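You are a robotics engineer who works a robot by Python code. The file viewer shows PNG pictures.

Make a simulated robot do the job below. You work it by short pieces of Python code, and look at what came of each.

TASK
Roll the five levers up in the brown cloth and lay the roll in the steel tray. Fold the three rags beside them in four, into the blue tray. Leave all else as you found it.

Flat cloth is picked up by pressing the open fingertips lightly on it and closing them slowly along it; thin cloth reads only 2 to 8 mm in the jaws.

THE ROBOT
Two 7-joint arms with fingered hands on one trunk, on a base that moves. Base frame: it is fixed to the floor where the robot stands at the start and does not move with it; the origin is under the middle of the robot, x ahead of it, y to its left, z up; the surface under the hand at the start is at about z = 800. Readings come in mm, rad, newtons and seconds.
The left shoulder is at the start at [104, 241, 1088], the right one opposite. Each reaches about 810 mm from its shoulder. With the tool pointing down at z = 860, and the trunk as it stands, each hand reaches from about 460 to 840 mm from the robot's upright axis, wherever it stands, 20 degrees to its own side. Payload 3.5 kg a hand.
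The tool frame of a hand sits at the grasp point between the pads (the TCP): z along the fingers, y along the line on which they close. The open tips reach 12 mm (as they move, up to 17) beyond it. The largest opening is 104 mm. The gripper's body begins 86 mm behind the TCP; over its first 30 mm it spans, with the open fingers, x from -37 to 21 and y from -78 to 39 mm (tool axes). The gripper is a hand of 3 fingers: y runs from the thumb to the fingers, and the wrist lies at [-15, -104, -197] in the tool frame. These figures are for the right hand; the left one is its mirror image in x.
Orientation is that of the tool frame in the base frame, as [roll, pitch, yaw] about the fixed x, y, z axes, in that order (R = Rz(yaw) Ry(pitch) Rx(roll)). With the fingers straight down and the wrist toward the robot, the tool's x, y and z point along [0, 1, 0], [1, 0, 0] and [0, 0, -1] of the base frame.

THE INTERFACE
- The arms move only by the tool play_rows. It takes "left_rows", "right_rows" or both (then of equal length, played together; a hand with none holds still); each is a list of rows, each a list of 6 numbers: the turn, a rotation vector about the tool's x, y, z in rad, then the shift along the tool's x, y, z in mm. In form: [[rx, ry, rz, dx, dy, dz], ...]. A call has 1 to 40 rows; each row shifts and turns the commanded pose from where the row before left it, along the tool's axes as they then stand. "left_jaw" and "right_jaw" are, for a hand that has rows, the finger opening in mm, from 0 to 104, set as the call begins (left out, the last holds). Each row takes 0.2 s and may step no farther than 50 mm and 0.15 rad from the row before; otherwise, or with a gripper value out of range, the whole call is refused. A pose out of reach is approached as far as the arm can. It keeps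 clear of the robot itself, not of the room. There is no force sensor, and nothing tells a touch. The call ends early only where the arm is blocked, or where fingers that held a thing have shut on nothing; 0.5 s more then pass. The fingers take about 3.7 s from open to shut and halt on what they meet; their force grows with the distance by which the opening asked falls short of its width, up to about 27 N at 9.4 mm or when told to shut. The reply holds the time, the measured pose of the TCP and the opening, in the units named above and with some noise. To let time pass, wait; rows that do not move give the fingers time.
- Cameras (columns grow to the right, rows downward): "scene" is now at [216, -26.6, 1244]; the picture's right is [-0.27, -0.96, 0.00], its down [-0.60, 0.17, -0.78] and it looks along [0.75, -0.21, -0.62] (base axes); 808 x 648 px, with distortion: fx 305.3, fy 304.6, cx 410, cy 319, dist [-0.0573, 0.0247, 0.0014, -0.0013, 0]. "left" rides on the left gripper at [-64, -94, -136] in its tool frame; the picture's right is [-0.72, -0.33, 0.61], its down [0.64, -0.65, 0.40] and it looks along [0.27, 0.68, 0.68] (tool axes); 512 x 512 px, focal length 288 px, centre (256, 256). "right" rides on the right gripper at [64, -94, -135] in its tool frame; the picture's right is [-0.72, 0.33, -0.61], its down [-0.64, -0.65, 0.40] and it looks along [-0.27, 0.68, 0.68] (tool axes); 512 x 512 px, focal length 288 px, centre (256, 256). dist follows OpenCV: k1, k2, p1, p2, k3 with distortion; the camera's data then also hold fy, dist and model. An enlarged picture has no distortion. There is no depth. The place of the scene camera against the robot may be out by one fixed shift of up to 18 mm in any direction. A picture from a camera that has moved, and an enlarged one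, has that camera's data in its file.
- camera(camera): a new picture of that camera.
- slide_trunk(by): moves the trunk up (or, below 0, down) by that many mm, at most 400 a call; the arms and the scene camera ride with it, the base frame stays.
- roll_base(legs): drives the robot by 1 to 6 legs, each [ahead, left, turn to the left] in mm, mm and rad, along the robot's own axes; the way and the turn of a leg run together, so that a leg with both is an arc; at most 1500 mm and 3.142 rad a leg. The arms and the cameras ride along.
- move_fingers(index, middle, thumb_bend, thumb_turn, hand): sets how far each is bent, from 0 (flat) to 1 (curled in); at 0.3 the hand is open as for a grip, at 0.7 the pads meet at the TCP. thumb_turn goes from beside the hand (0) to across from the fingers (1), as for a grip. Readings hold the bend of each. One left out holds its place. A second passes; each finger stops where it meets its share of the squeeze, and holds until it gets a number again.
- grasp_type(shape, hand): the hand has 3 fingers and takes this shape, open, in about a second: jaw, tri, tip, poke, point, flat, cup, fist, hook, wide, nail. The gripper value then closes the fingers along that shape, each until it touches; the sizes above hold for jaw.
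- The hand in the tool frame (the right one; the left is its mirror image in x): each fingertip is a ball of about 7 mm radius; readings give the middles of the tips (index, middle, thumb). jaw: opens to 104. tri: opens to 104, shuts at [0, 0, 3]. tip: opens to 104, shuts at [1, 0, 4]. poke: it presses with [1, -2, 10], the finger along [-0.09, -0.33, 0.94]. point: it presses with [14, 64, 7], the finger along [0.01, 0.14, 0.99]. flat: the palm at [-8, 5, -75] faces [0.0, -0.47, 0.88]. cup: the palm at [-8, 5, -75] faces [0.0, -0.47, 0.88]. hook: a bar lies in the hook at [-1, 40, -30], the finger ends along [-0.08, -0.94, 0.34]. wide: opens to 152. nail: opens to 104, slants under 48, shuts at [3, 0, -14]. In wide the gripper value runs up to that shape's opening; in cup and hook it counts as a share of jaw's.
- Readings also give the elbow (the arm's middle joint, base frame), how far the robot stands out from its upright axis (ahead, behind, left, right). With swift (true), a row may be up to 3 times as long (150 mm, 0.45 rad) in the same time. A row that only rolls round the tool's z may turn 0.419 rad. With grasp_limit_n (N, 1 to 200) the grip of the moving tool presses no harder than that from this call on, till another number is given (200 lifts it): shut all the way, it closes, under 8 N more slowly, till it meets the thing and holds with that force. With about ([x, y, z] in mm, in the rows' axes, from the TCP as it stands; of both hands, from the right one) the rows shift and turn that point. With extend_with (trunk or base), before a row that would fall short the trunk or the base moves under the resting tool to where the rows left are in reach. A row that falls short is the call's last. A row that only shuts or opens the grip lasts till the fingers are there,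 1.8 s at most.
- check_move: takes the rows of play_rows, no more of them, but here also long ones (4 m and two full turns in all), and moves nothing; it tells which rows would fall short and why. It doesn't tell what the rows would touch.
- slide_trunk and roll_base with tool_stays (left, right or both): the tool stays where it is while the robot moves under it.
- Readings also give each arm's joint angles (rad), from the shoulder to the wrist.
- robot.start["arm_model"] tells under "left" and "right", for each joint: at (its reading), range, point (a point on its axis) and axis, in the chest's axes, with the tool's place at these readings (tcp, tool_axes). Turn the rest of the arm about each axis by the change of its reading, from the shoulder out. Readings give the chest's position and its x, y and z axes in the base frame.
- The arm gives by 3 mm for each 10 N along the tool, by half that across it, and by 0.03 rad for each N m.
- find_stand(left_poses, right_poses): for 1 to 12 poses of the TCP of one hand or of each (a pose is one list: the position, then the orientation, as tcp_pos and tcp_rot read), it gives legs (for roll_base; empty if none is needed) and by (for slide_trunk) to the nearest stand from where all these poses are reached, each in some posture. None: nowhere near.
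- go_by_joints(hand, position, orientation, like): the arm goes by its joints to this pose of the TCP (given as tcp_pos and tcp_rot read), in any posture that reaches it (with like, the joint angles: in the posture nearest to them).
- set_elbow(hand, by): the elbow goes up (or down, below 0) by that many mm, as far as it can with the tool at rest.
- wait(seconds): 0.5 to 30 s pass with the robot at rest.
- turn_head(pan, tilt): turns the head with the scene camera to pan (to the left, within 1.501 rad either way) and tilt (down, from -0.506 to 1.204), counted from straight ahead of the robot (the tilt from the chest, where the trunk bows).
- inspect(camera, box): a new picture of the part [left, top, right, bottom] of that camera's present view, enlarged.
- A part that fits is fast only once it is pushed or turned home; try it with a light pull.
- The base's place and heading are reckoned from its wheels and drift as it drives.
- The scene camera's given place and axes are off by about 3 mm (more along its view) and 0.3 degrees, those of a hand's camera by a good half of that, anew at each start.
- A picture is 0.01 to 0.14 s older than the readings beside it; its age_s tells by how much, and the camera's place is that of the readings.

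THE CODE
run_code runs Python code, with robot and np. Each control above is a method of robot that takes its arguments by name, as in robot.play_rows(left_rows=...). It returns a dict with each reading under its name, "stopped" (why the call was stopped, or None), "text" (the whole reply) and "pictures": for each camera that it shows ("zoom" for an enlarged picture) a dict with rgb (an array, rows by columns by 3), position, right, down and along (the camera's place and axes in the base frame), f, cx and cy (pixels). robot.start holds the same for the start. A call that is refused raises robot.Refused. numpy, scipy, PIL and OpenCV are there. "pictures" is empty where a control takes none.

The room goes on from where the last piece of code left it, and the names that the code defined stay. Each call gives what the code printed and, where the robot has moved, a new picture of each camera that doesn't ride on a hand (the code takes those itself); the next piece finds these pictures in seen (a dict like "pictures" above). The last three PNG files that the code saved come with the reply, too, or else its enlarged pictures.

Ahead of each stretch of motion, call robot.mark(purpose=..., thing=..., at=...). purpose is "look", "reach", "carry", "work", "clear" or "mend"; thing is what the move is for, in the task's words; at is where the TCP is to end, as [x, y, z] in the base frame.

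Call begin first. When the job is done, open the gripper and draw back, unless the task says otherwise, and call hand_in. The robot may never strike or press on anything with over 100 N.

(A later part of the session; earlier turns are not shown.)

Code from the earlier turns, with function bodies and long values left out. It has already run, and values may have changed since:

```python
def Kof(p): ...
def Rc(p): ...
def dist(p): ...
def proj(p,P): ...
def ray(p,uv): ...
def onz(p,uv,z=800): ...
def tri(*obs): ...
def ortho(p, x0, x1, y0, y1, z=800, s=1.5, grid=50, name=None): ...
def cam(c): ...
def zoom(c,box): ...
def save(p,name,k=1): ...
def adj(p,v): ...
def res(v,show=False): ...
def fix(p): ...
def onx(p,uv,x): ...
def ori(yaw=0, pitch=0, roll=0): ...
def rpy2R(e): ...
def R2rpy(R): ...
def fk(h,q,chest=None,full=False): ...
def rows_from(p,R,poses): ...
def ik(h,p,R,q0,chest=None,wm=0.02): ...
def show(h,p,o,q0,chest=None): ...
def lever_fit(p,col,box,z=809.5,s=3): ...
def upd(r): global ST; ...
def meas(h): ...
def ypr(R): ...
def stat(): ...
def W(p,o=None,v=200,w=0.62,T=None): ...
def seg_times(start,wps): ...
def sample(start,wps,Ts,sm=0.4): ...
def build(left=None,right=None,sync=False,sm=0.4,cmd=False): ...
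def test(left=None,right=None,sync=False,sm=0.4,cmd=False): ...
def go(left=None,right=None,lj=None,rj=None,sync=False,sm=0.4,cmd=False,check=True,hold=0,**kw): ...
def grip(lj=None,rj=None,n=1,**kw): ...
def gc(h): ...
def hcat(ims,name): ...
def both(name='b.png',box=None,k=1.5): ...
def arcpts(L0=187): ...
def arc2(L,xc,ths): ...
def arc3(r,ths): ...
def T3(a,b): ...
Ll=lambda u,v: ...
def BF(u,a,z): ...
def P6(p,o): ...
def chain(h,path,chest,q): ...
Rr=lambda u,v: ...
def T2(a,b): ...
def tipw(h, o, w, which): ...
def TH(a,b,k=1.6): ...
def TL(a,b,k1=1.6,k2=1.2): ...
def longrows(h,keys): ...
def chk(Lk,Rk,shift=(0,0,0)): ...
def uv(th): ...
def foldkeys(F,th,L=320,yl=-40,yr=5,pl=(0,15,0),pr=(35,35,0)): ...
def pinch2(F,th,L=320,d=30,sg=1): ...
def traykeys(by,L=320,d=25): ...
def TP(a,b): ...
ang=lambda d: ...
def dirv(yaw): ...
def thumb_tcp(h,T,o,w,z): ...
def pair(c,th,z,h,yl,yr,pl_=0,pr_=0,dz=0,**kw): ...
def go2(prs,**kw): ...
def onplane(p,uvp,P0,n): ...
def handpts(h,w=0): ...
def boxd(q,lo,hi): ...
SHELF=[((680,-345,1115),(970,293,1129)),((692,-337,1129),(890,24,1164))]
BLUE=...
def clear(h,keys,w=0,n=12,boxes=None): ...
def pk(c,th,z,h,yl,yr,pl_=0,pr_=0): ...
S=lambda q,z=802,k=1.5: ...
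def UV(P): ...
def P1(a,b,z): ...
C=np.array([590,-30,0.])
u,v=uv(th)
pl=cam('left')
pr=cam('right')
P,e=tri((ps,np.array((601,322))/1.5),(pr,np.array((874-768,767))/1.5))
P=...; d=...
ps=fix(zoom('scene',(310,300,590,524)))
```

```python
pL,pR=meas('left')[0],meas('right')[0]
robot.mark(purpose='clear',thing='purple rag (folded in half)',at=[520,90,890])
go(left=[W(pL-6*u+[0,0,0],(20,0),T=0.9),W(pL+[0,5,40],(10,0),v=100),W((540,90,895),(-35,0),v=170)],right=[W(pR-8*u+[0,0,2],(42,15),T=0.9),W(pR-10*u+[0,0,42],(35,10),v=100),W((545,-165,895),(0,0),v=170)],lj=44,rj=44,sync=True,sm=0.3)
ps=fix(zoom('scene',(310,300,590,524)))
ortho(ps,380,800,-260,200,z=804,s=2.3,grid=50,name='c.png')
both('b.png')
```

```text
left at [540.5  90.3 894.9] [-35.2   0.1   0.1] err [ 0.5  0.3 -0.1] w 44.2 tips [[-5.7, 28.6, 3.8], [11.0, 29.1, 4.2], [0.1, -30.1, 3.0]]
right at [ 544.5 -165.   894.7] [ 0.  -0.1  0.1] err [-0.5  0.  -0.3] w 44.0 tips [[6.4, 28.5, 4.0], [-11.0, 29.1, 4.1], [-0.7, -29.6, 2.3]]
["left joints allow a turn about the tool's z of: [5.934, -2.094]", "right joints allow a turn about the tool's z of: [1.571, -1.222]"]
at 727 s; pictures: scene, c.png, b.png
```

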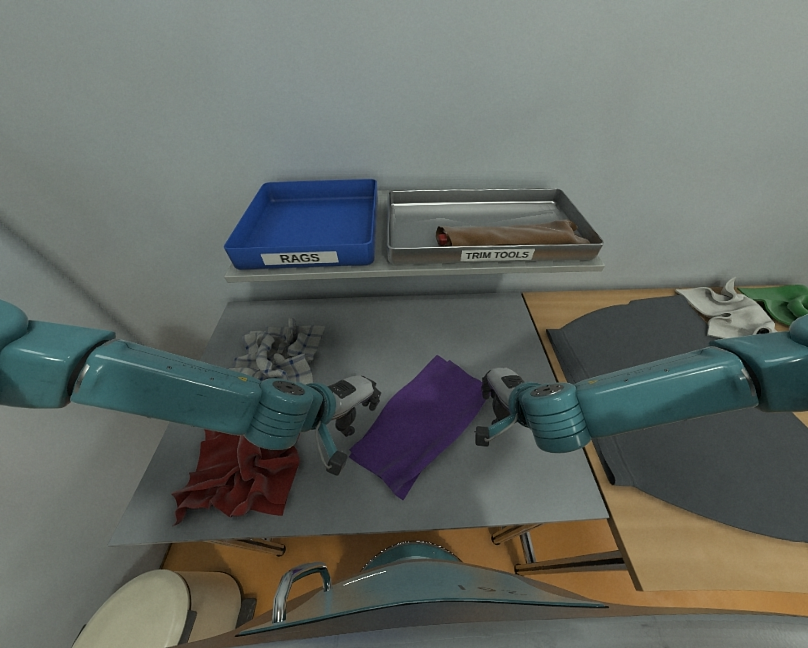

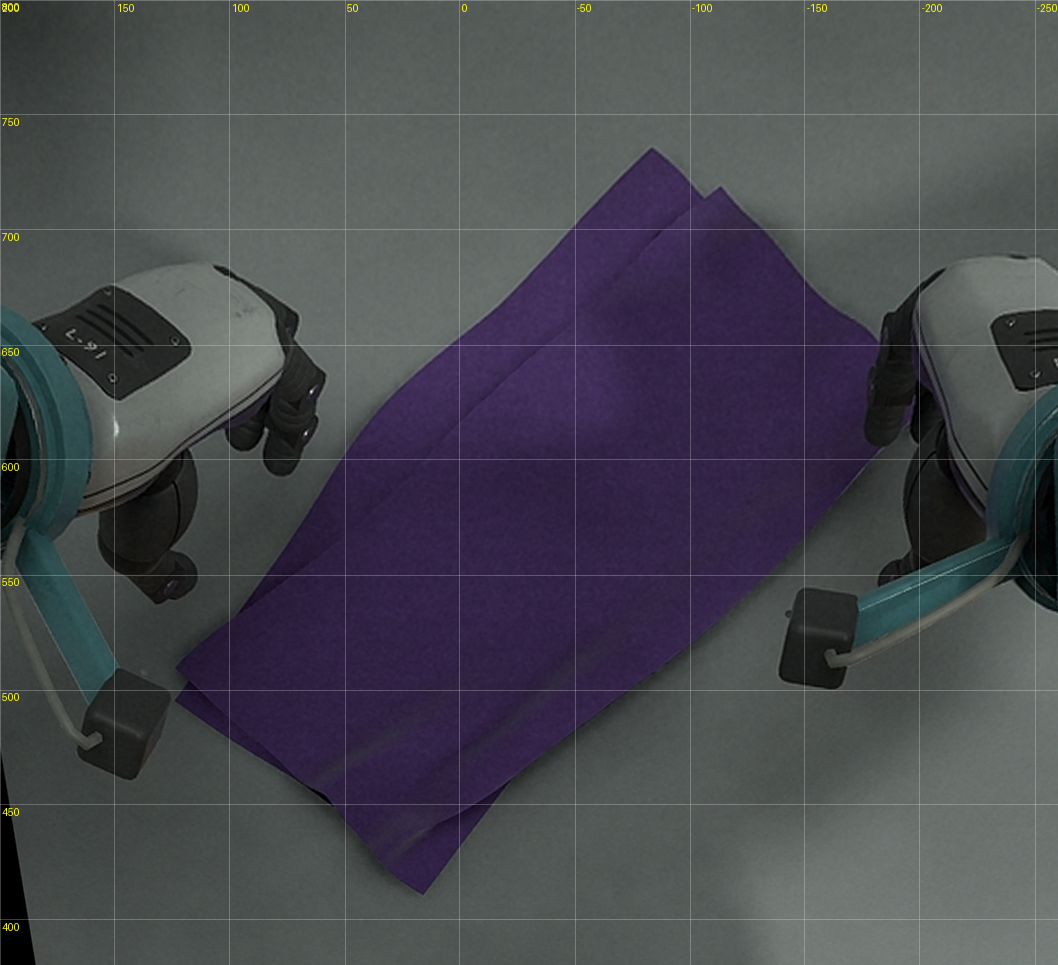

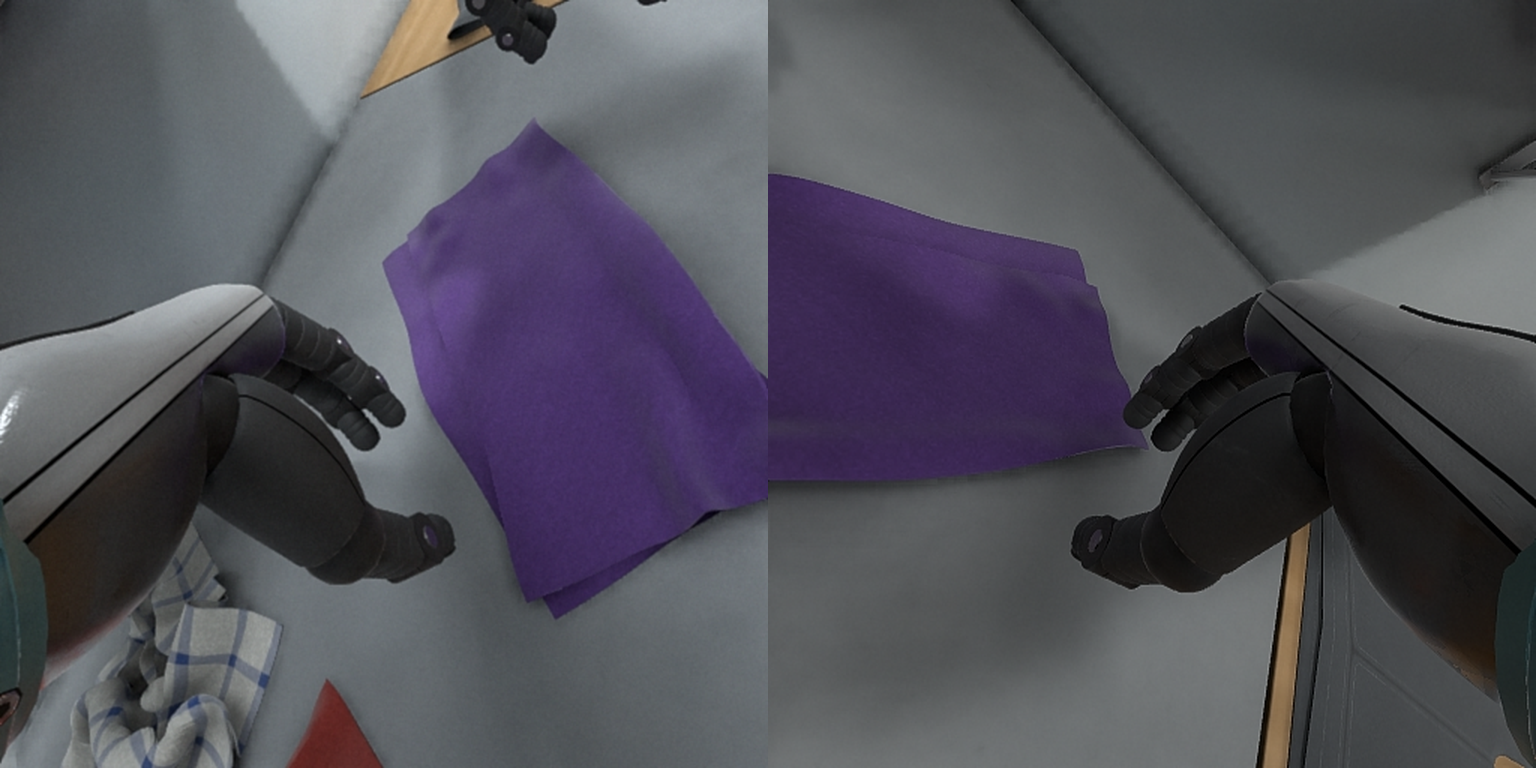

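```python
stat()
ps=fix(zoom('scene',(310,300,590,524)))
save(ps,'a.png',1.5)
p=fix(cam('scene'))
save(p,'b.png',1.5)
```

```text
left [540.5  90.3 894.9] [-35.2   0.1   0.1] w 44.2 tips [[-5.7, 28.6, 3.8], [11.0, 29.1, 4.2], [0.1, -30.1, 3.0]] q [1.456, 0.613, -2.201, 2.058, 0.257, -0.826, 1.517] elb [456.0, 395.0, 1249.0]
right [ 544.5 -165.   894.7] [ 0.  -0.1  0.1] w 44.0 tips [[6.4, 28.5, 4.0], [-11.0, 29.1, 4.1], [-0.7, -29.6, 2.3]] q [1.293, 0.754, -2.047, 2.145, 0.25, -1.253, 1.843] elb [422.0, -429.0, 1220.0]
t 727.4 base [159.2, -1.9, 0.002] chest [182.4, -0.4, 1311.3] [0.9983, 0.0, -0.0587] trunk [-406.0, 349.0]
at 727 s; pictures: a.png, b.png
```

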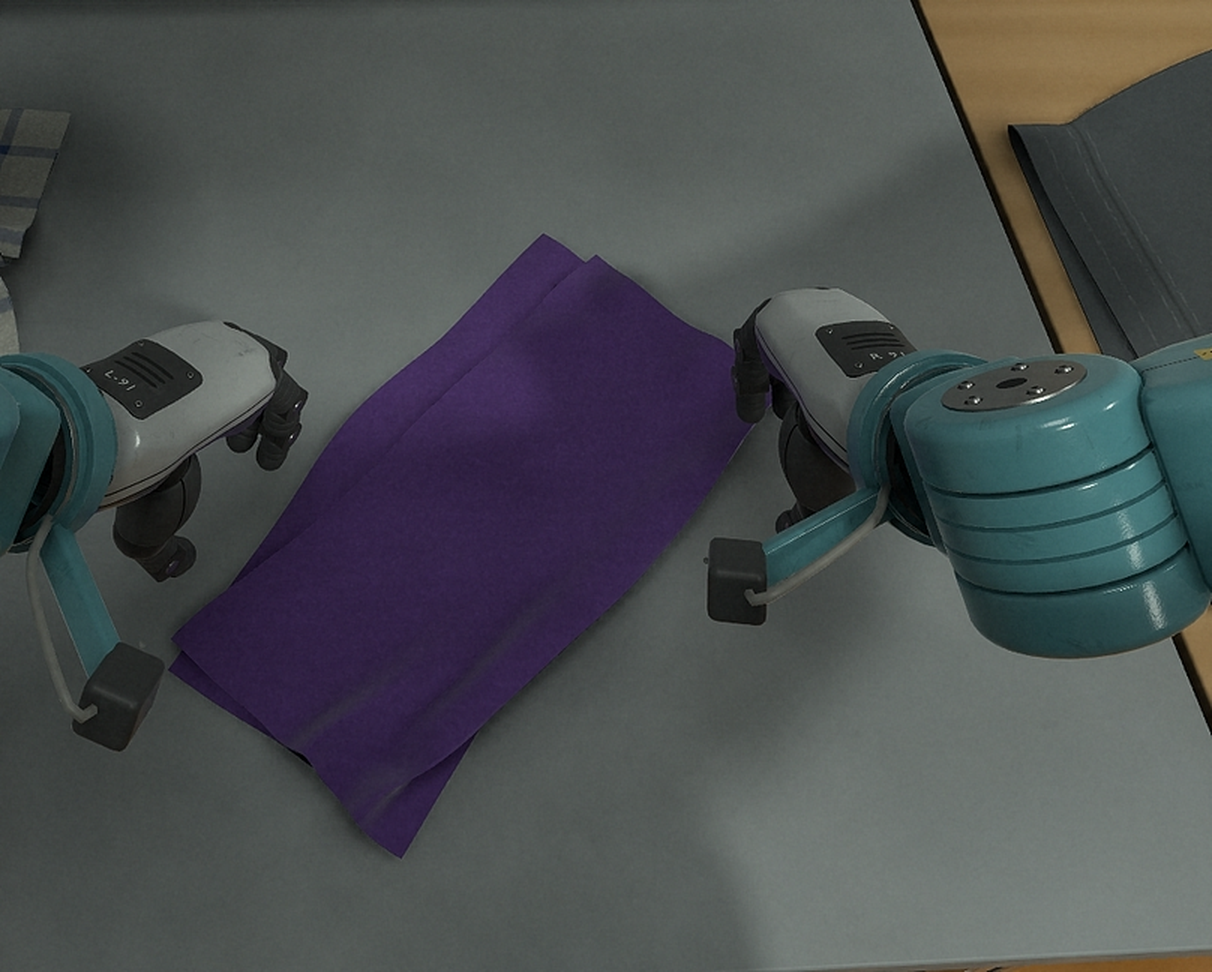

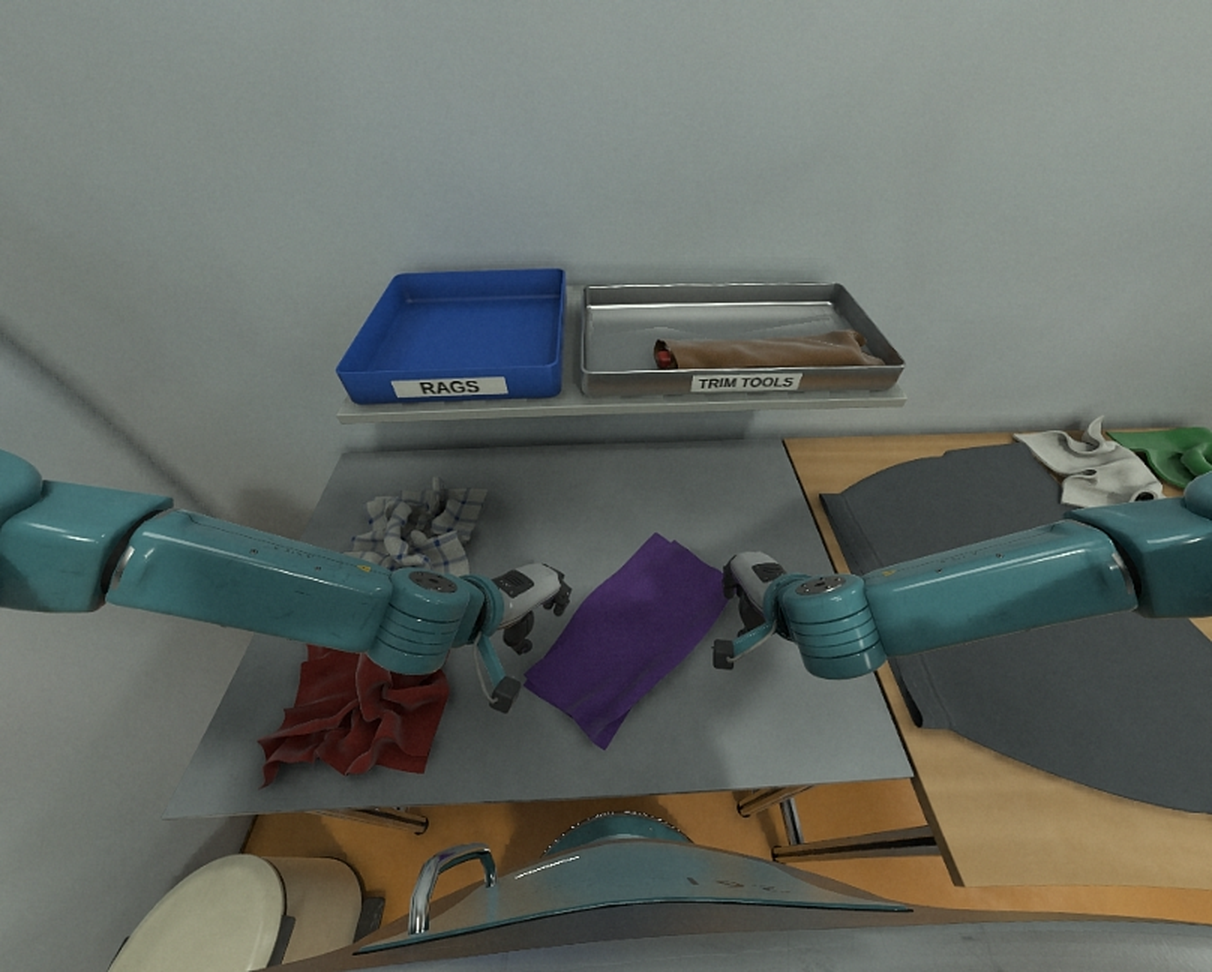

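```python
I=ortho(ps,380,780,-240,170,z=803,s=2.4,name='a.png')
print(SHELF,BLUE)
```

```text
[((680, -345, 1115), (970, 293, 1129)), ((692, -337, 1129), (890, 24, 1164))] [((692, 43, 1129), (702, 278, 1174)), ((916, 43, 1129), (926, 278, 1174)), ((692, 40, 1129), (926, 50, 1174)), ((692, 270, 1129), (926, 280, 1174))]
at 727 s; pictures: a.png
```

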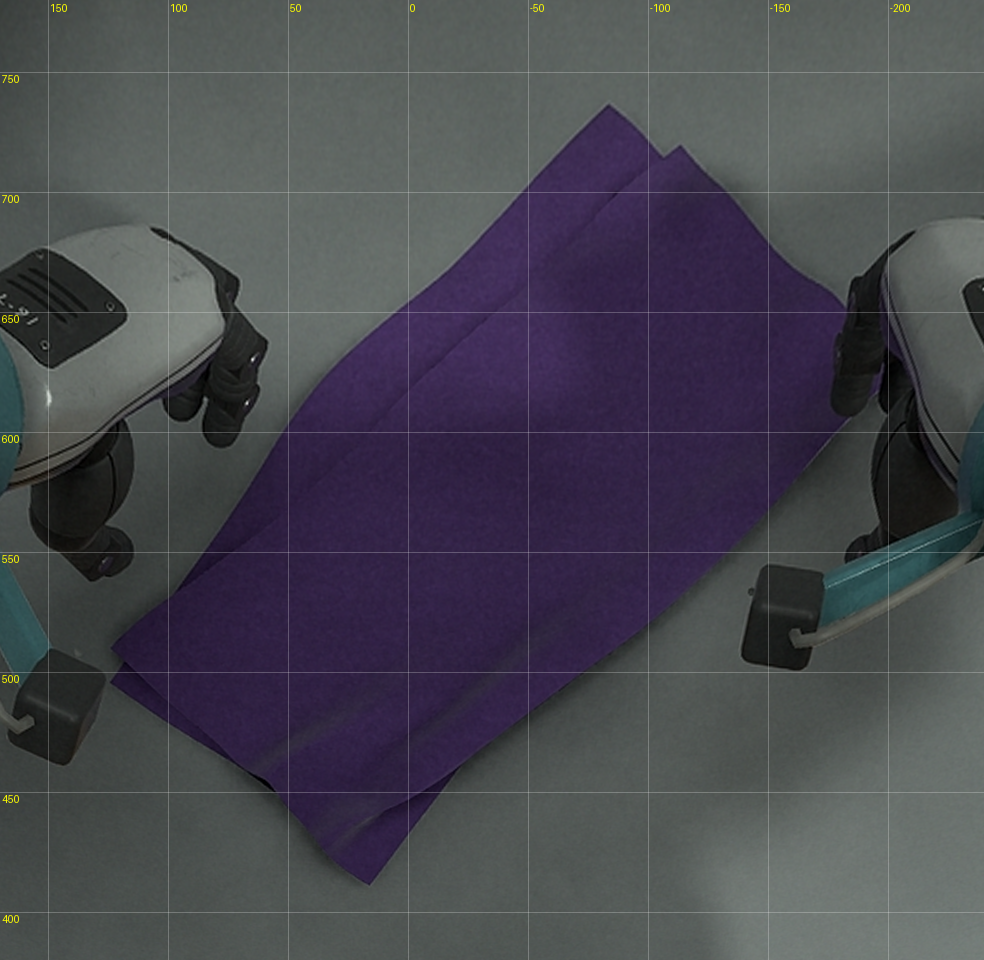

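```python
TH=-45.4
uu,vv=uv(TH)
C=np.array([566,-40,0.])-2.5*vv
H=53
def prr(c,th,z,h,toe,pit=0,rl=0,**kw):
    u,v=uv(th); c=np.array([c[0],c[1],z],float)
    return W(c+h*v,(th-toe,pit,-rl),**kw),W(c-h*v,(th+toe,pit,rl),**kw)
def prk(c,th,z,h,toe,pit=0,rl=0):
    u,v=uv(th); c=np.array([c[0],c[1],z],float)
    return (c+h*v,(th-toe,pit,-rl)),(c-h*v,(th+toe,pit,rl))
def hh(kl,kr,w=0):
    best=1e9
    for q,r in handpts('left',w):
        for q2,r2 in handpts('right',w):
            best=min(best,np.linalg.norm(kl[0]+ori(*kl[1])@q-kr[0]-ori(*kr[1])@q2)-r-r2)
    return round(best)
for toe,rl in ((15,0),(18,0),(15,5),(12,6),(20,0),(20,4)):
    K=[prk(C,TH,850,H+6,toe,0,rl),prk(C,TH,810,H,toe,0,rl),prk(C,TH,900,H,toe,0,rl),prk((560,-10),0,1050,H,toe,10,rl),prk((590,0),0,1350,H,toe,30,rl)]
    print(toe,rl,hh(*K[1],48),hh(*K[1],0),chk([k[0] for k in K],[k[1] for k in K])[:400].replace('\n',' | '))
```

```text
15 0 -13 -13 every row is in reach | left fingertips at the last pose, as now bent (base frame): [[614.0, 41.0, 1361.0], [619.0, 57.0, 1361.0], [566.0, 60.0, 1332.0]] | right fingertips at the last pose, as now bent (base frame): [[613.0, -40.0, 1361.0], [618.0, -56.0, 1361.0], [565.0, -59.0, 1333.0]]
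18 0 -2 -2 every row is in reach | left fingertips at the last pose, as now bent (base frame): [[614.0, 39.0, 1361.0], [619.0, 56.0, 1361.0], [566.0, 61.0, 1332.0]] | right fingertips at the last pose, as now bent (base frame): [[612.0, -39.0, 1361.0], [618.0, -55.0, 1361.0], [565.0, -60.0, 1333.0]]
15 5 10 10 every row is in reach | left fingertips at the last pose, as now bent (base frame): [[614.0, 41.0, 1361.0], [619.0, 57.0, 1360.0], [566.0, 60.0, 1332.0]] | right fingertips at the last pose, as now bent (base frame): [[613.0, -40.0, 1362.0], [618.0, -56.0, 1360.0], [565.0, -59.0, 1333.0]]
12 6 4 4 every row is in reach | left fingertips at the last pose, as now bent (base frame): [[614.0, 42.0, 1361.0], [619.0, 58.0, 1360.0], [565.0, 58.0, 1332.0]] | right fingertips at the last pose, as now bent (base frame): [[613.0, -41.0, 1362.0], [618.0, -57.0, 1360.0], [565.0, -58.0, 1332.0]]
20 0 6 6 every row is in reach | left fingertips at the last pose, as now bent (base frame): [[613.0, 39.0, 1361.0], [619.0, 55.0, 1361.0], [567.0, 62.0, 1332.0]] | right fingertips at the last pose, as now bent (base frame): [[612.0, -38.0, 1361.0], [618.0, -54.0, 1361.0], [566.0, -61.0, 1333.0]]
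20 4 24 24 every row is in reach | left fingertips at the last pose, as now bent (base frame): [[613.0, 38.0, 1361.0], [619.0, 54.0, 1360.0], [567.0, 62.0, 1332.0]] | right fingertips at the last pose, as now bent (base frame): [[612.0, -38.0, 1362.0], [618.0, -53.0, 1361.0], [566.0, -61.0, 1332.0]]
at 727 s; pictures: scene
```

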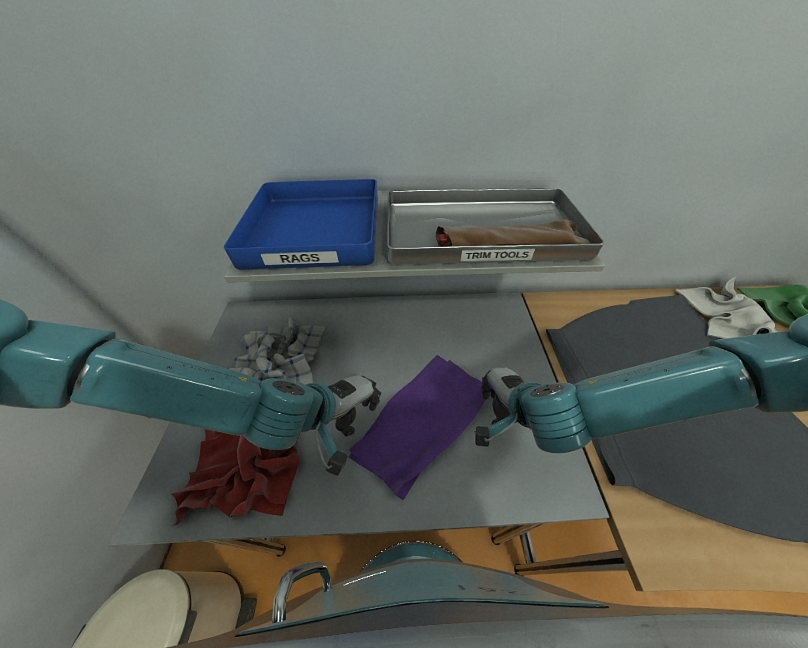

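```python
TOE,RL=19,4
robot.mark(purpose='reach',thing='purple rag',at=[*np.round((C+H*vv)[:2]).tolist(),811])
go2([prr(C,TH,855,H+14,TOE,0,RL,v=170),prr(C,TH,824,H,TOE,0,RL,v=70)],lj=46,rj=46,cmd=True)
both('a.png')
ps=fix(zoom('scene',(310,300,590,524))); save(ps,'b.png',1.5)
```

```text
left at [601.6  -5.3 824.2] [-64.5   0.2  -3.8] err [-0.4 -0.8  0.2] w 46.2 tips [[-6.3, 30.6, 4.1], [11.8, 29.9, 3.8], [0.1, -31.9, 3.0]]
right at [525.8 -79.3 823.5] [-26.2  -0.1   4.1] err [-0.7 -0.3 -0.5] w 46.0 tips [[6.2, 30.5, 3.7], [-10.9, 29.9, 3.7], [-0.3, -30.8, 2.6]]
["left joints allow a turn about the tool's z of: [0.873, -2.443]", "right joints allow a turn about the tool's z of: [1.396, -6.283]"]
at 730 s; pictures: scene, a.png, b.png
```

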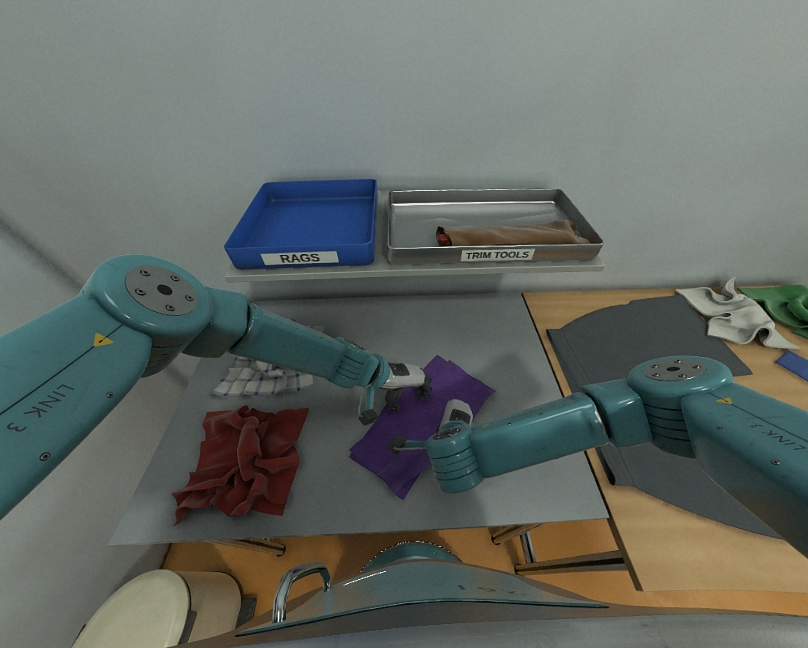

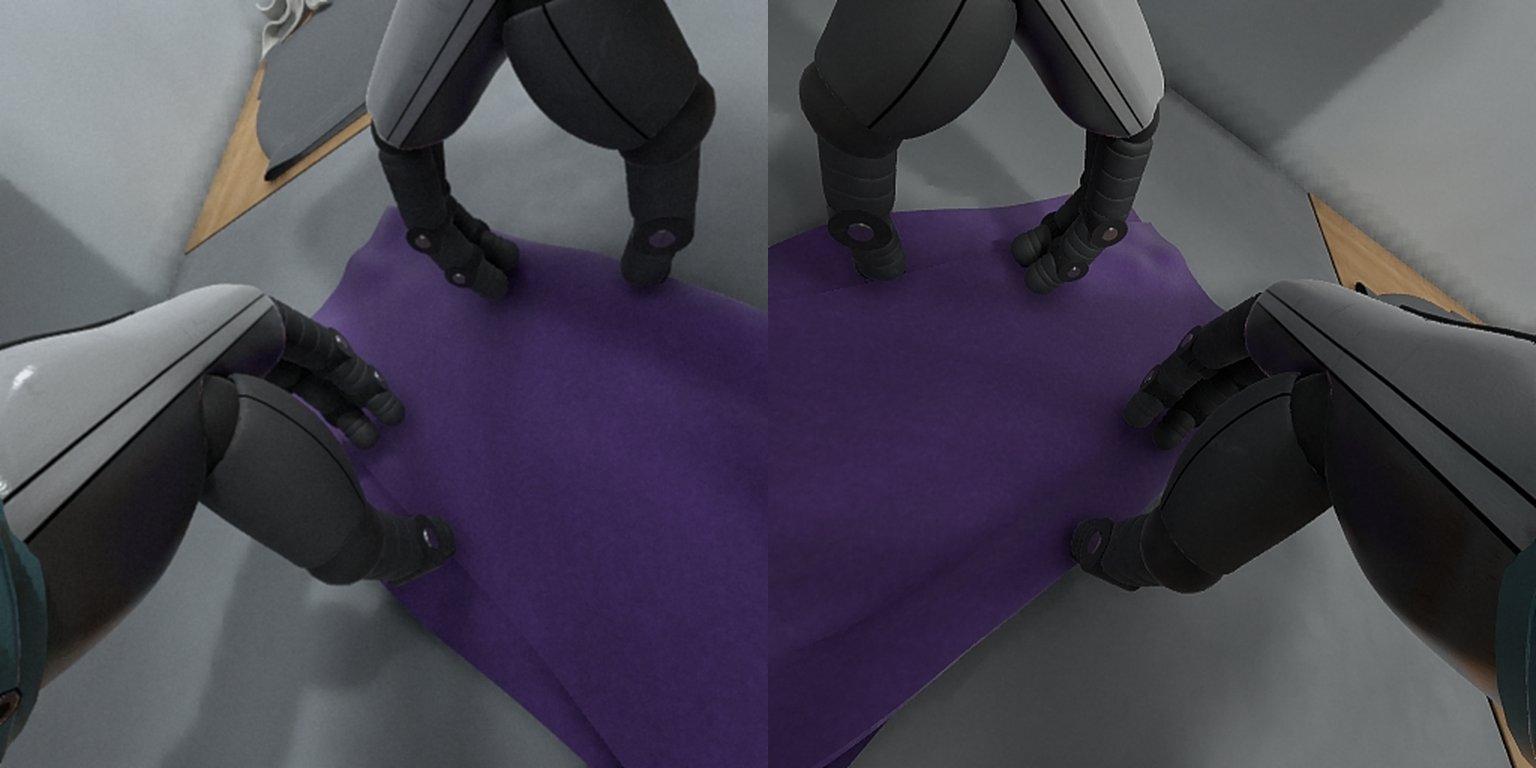

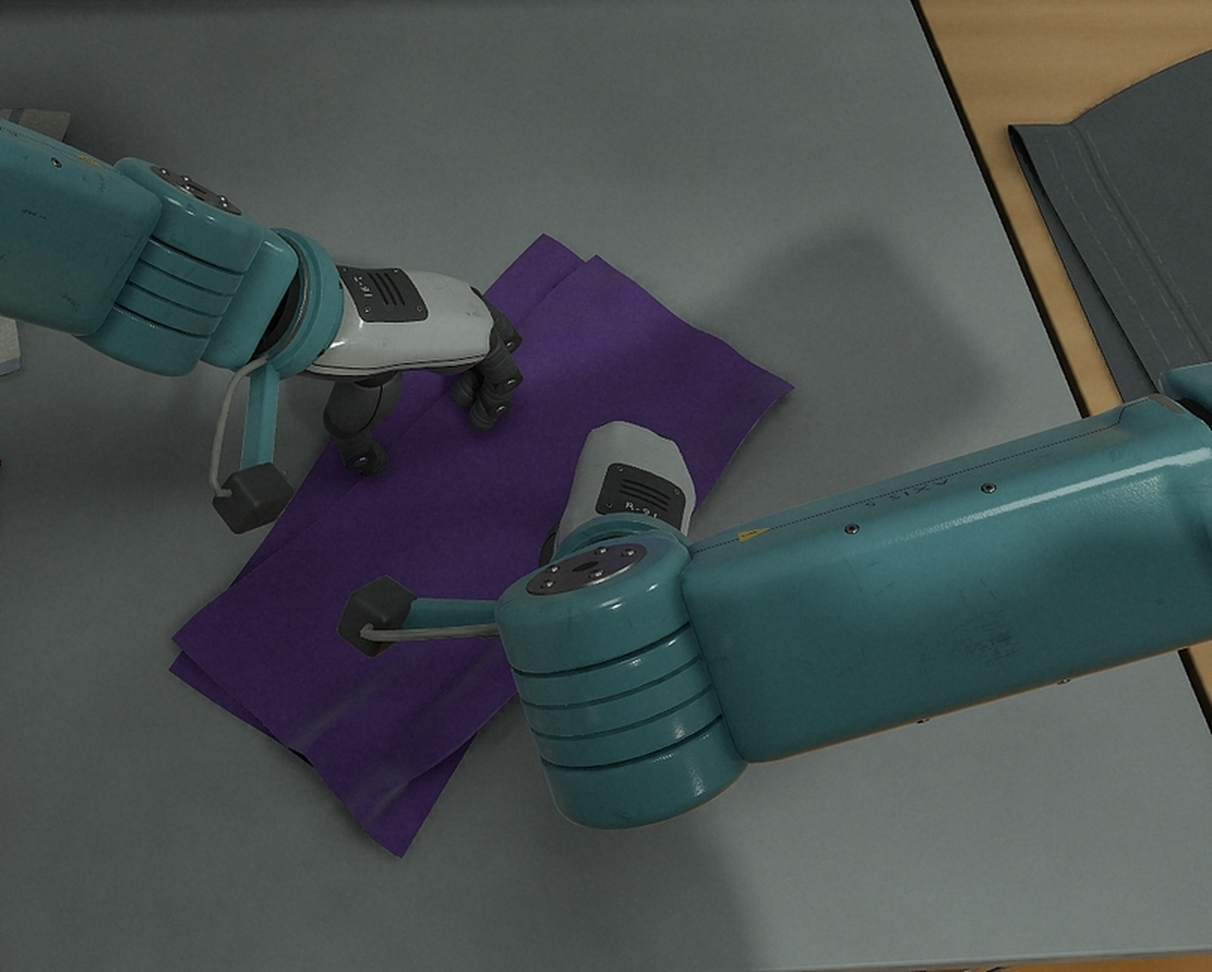

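```python
H=47;TOE,RL=16,5.5
print(hh(*prk(C,TH,810,H,TOE,0,RL),46))
go2([prr(C,TH,818,H,TOE,0,RL,v=40),prr(C,TH,810.5,H,TOE,0,RL,v=25)],cmd=True)
go2([prr(C,TH,810.5,H,TOE,0,RL,T=0.8)],lj=24,rj=24,cmd=True)
both('a.png')
ps=fix(zoom('scene',(310,300,590,524))); save(ps,'b.png',1.5)
```

```text
4
left at [597.9  -9.9 813.3] [-61.5   0.3  -5.5] err [ 0.2 -1.1  2.8] w 46.6 tips [[-6.3, 30.6, 4.1], [10.6, 29.3, 2.5], [0.1, -31.9, 3.0]]
right at [531.2 -74.9 813.5] [-29.4   0.4   5.5] err [ 0.4 -0.1  3. ] w 45.5 tips [[6.2, 30.5, 3.7], [-10.7, 29.1, 2.7], [-0.3, -30.8, 2.6]]
["left joints allow a turn about the tool's z of: [0.873, -2.269]", "right joints allow a turn about the tool's z of: [1.571, -6.283]"]
left at [597.2 -10.2 812.9] [-61.5   0.2  -5.6] err [-0.5 -1.4  2.4] w 15.4 tips [[-5.8, 13.5, 3.4], [10.8, 12.7, 3.9], [-0.2, -13.0, 1.6]]
right at [531.8 -74.5 813.2] [-29.4   0.3   5.6] err [1.  0.3 2.7] w 15.0 tips [[5.4, 11.2, 4.3], [-10.8, 15.6, 3.1], [0.7, -13.8, 2.8]]
["left joints allow a turn about the tool's z of: [0.873, -2.269]", "right joints allow a turn about the tool's z of: [1.571, -6.283]"]
at 733 s; pictures: scene, a.png, b.png
```

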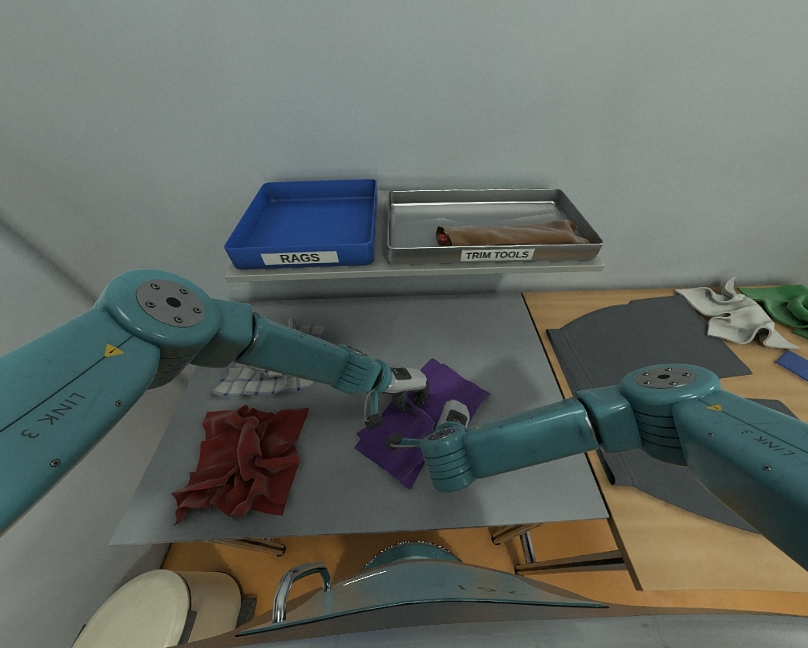

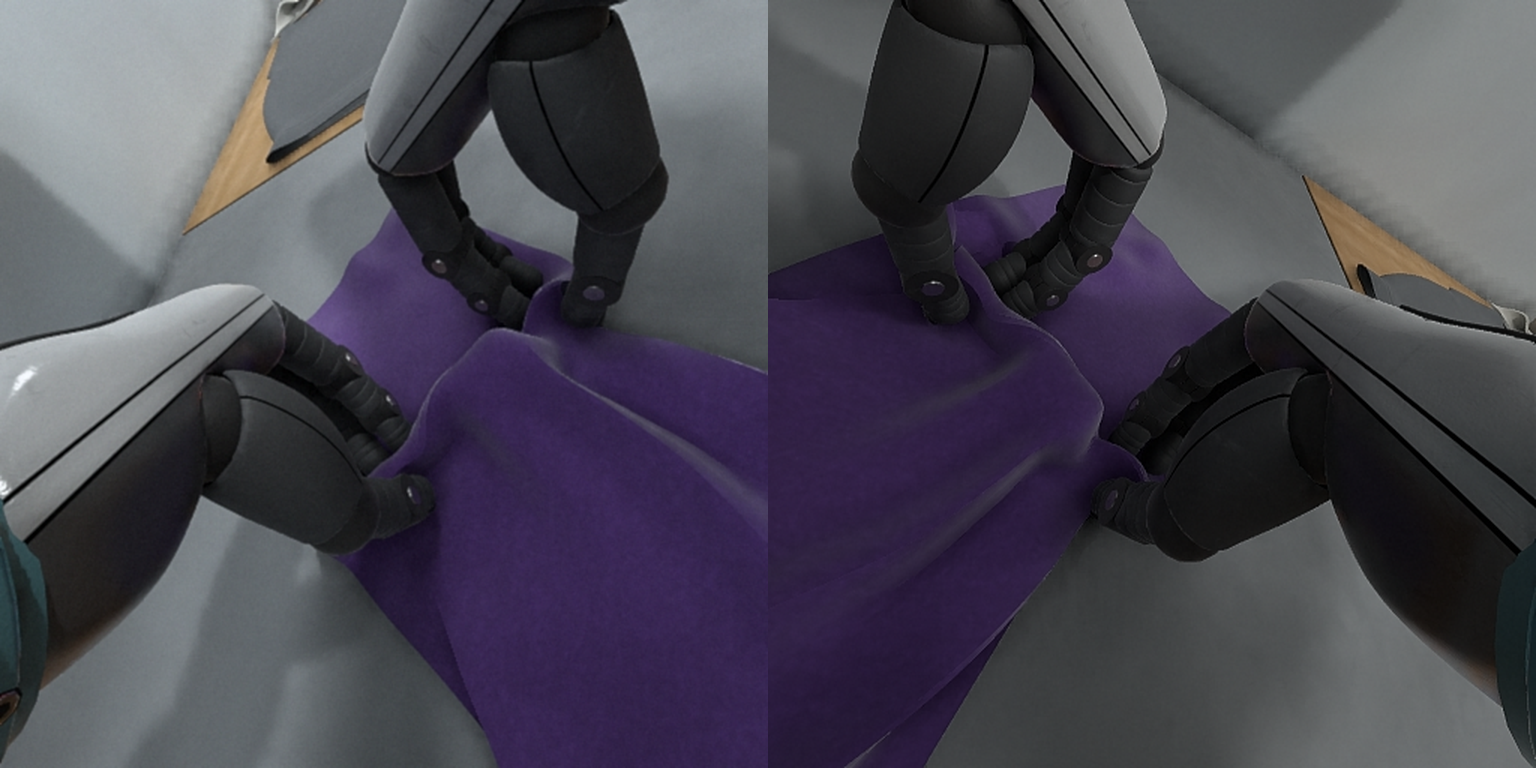

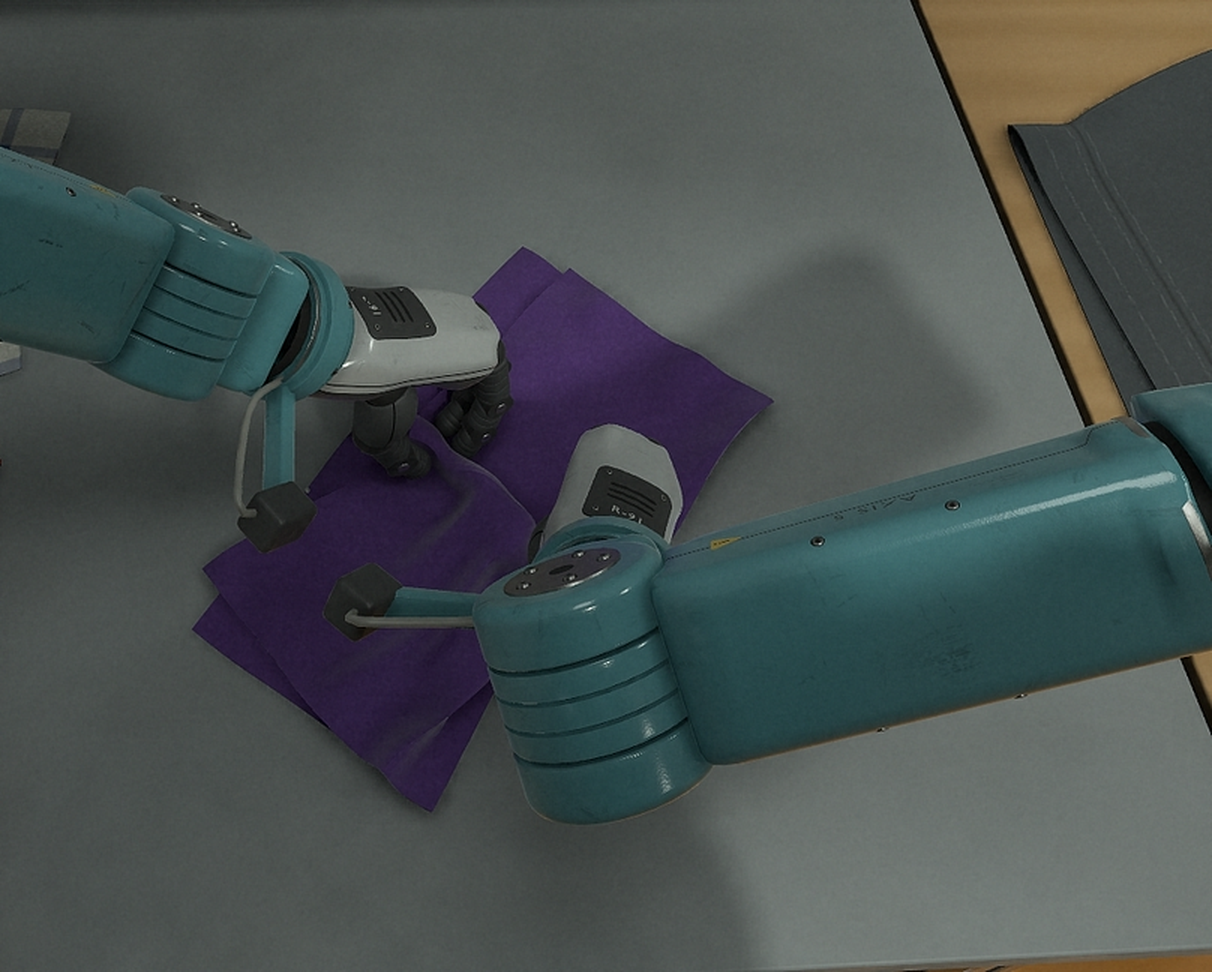

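```python
go2([prr(C,TH,811,H,TOE,0,RL,T=1.0)],lj=0,rj=0,cmd=True)
robot.mark(purpose='work',thing='purple rag',at=[*np.round((C+H*vv)[:2]).tolist(),870])
go2([prr(C,TH,870,H+2,TOE,0,RL,v=70)],cmd=True)
both('a.png')
ps=fix(zoom('scene',(310,300,590,524))); save(ps,'b.png',1.5)
```

```text
left at [596.5 -10.4 812.7] [-61.5   0.2  -5.8] err [-1.2 -1.6  1.7] w 7.3 tips [[-6.1, 9.0, 3.6], [10.4, 8.2, 2.0], [-1.6, -7.1, 0.4]]
right at [532.2 -73.4 813.2] [-29.3   0.2   5.8] err [1.4 1.4 2.2] w 7.5 tips [[7.0, 6.7, 2.7], [-10.7, 10.1, 3.6], [1.6, -8.5, 2.5]]
["left joints allow a turn about the tool's z of: [0.873, -2.269]", "right joints allow a turn about the tool's z of: [1.571, -6.283]"]
left at [596.6  -8.6 870.7] [-61.6   0.1  -5.8] err [-2.5 -1.3  0.7] w 6.8 tips [[-4.1, 9.9, 3.9], [10.4, 8.2, 2.0], [-1.6, -7.1, 0.4]]
right at [529.3 -75.3 870.7] [-29.3   0.    5.6] err [-0.   0.9  0.7] w 4.6 tips [[6.8, 6.4, 4.0], [-9.5, 8.9, 2.9], [1.6, -8.5, 2.5]]
["left joints allow a turn about the tool's z of: [1.222, -2.618]", "right joints allow a turn about the tool's z of: [1.047, -6.283]"]
at 737 s; pictures: scene, a.png, b.png
```

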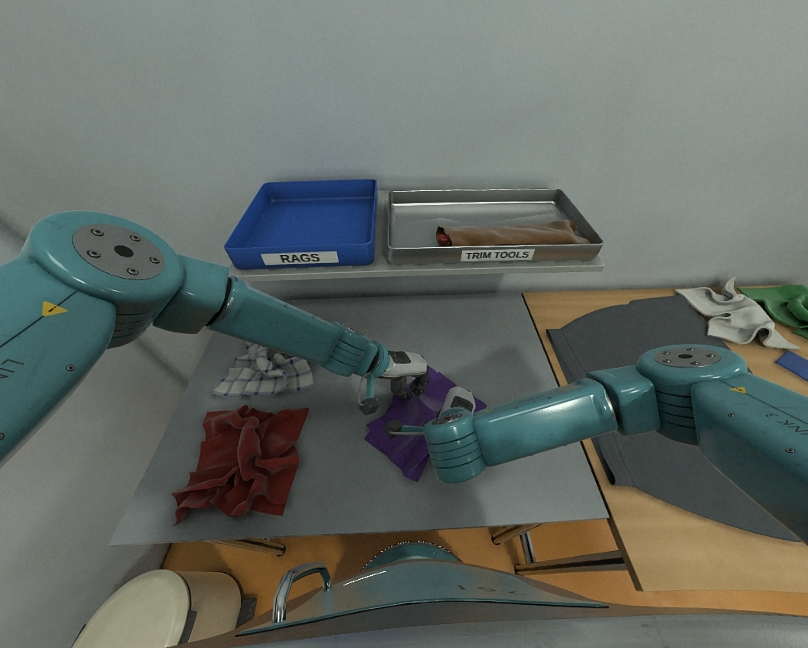

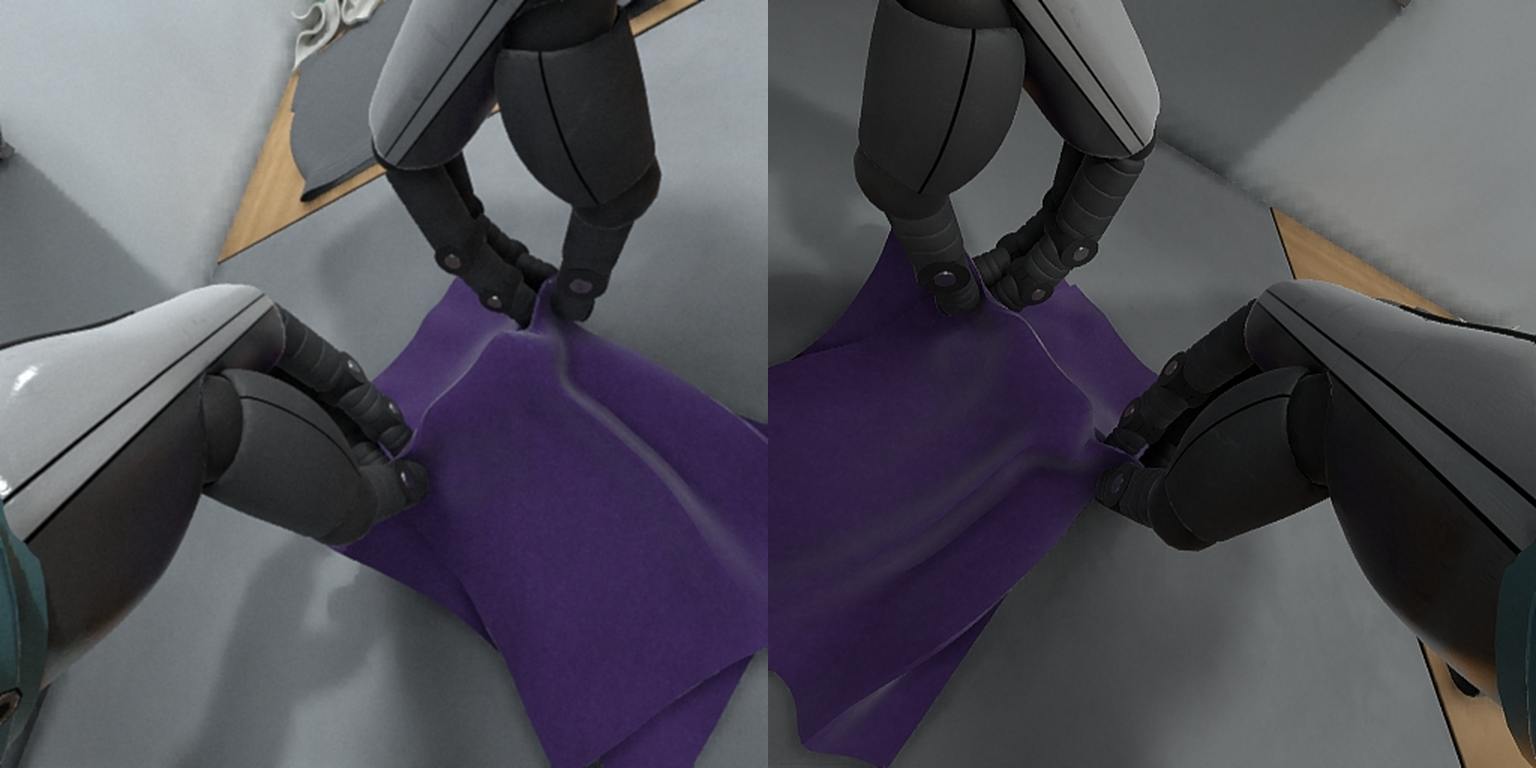

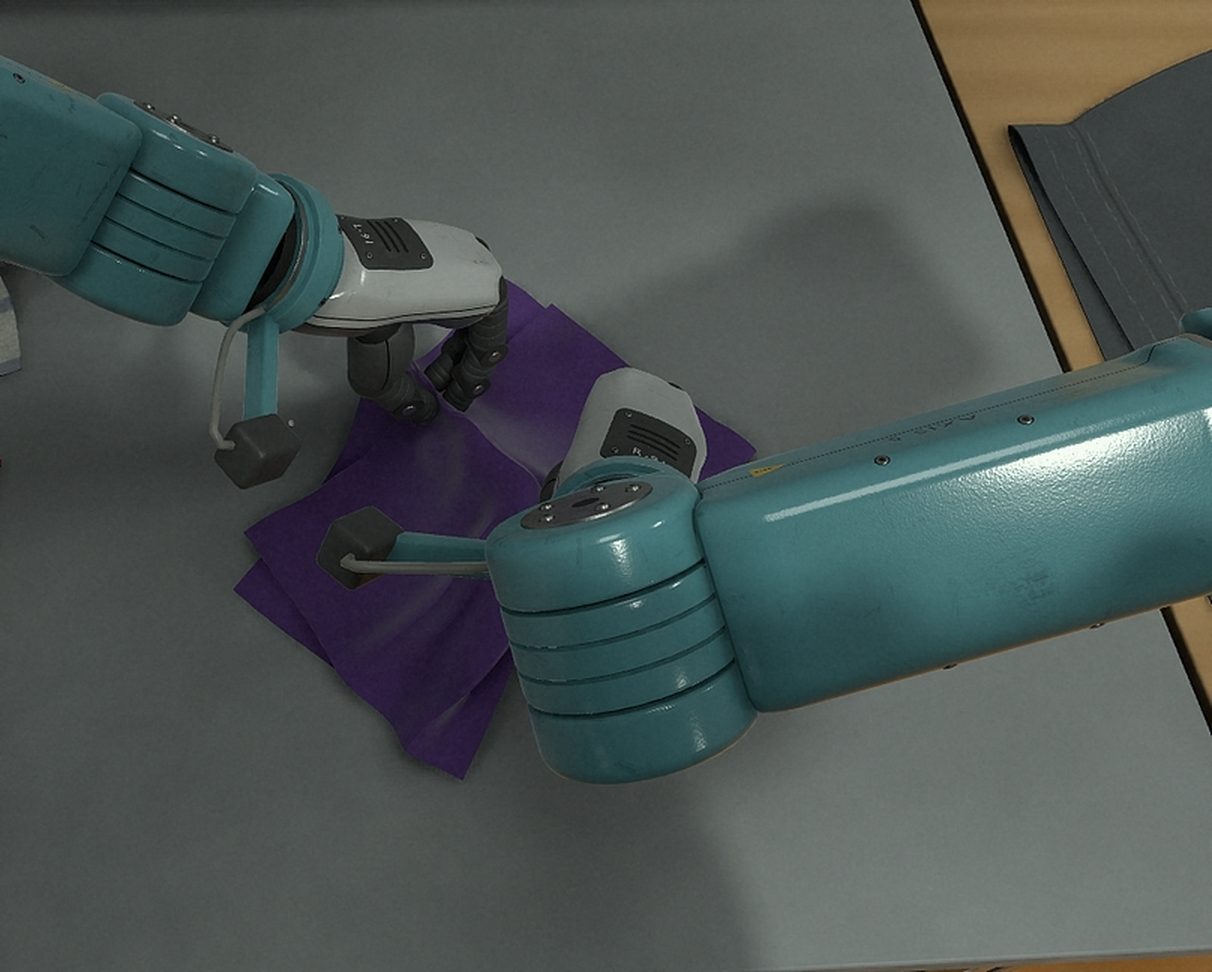

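```python
H=49
robot.mark(purpose='carry',thing='purple rag',at=[570,49,1040])
go2([prr(C,TH,965,H,TOE,4,RL,v=110),prr((570,0),0,1040,H,TOE,15,RL,v=110)],cmd=True)
both('a.png')
ps=fix(zoom('scene',(310,270,590,494))); save(ps,'b.png',1.5)
```

```text
left at [ 569.2   48.9 1040.7] [-16.1  15.1  -5.6] err [-0.8 -0.1  0.7] w 6.8 tips [[-4.1, 9.9, 3.9], [9.5, 7.0, 2.2], [-0.6, -6.5, 1.0]]
right at [ 568.7  -49.1 1040.7] [16.2 15.4  5.5] err [-1.3 -0.1  0.7] w 1.1 tips [[11.4, 6.6, 3.6], [-11.5, 6.0, 2.7], [1.7, -7.8, 2.3]]
["left joints allow a turn about the tool's z of: [6.109, -1.396]", "right joints allow a turn about the tool's z of: [1.396, -6.109]"]
at 743 s; pictures: scene, a.png, b.png
```

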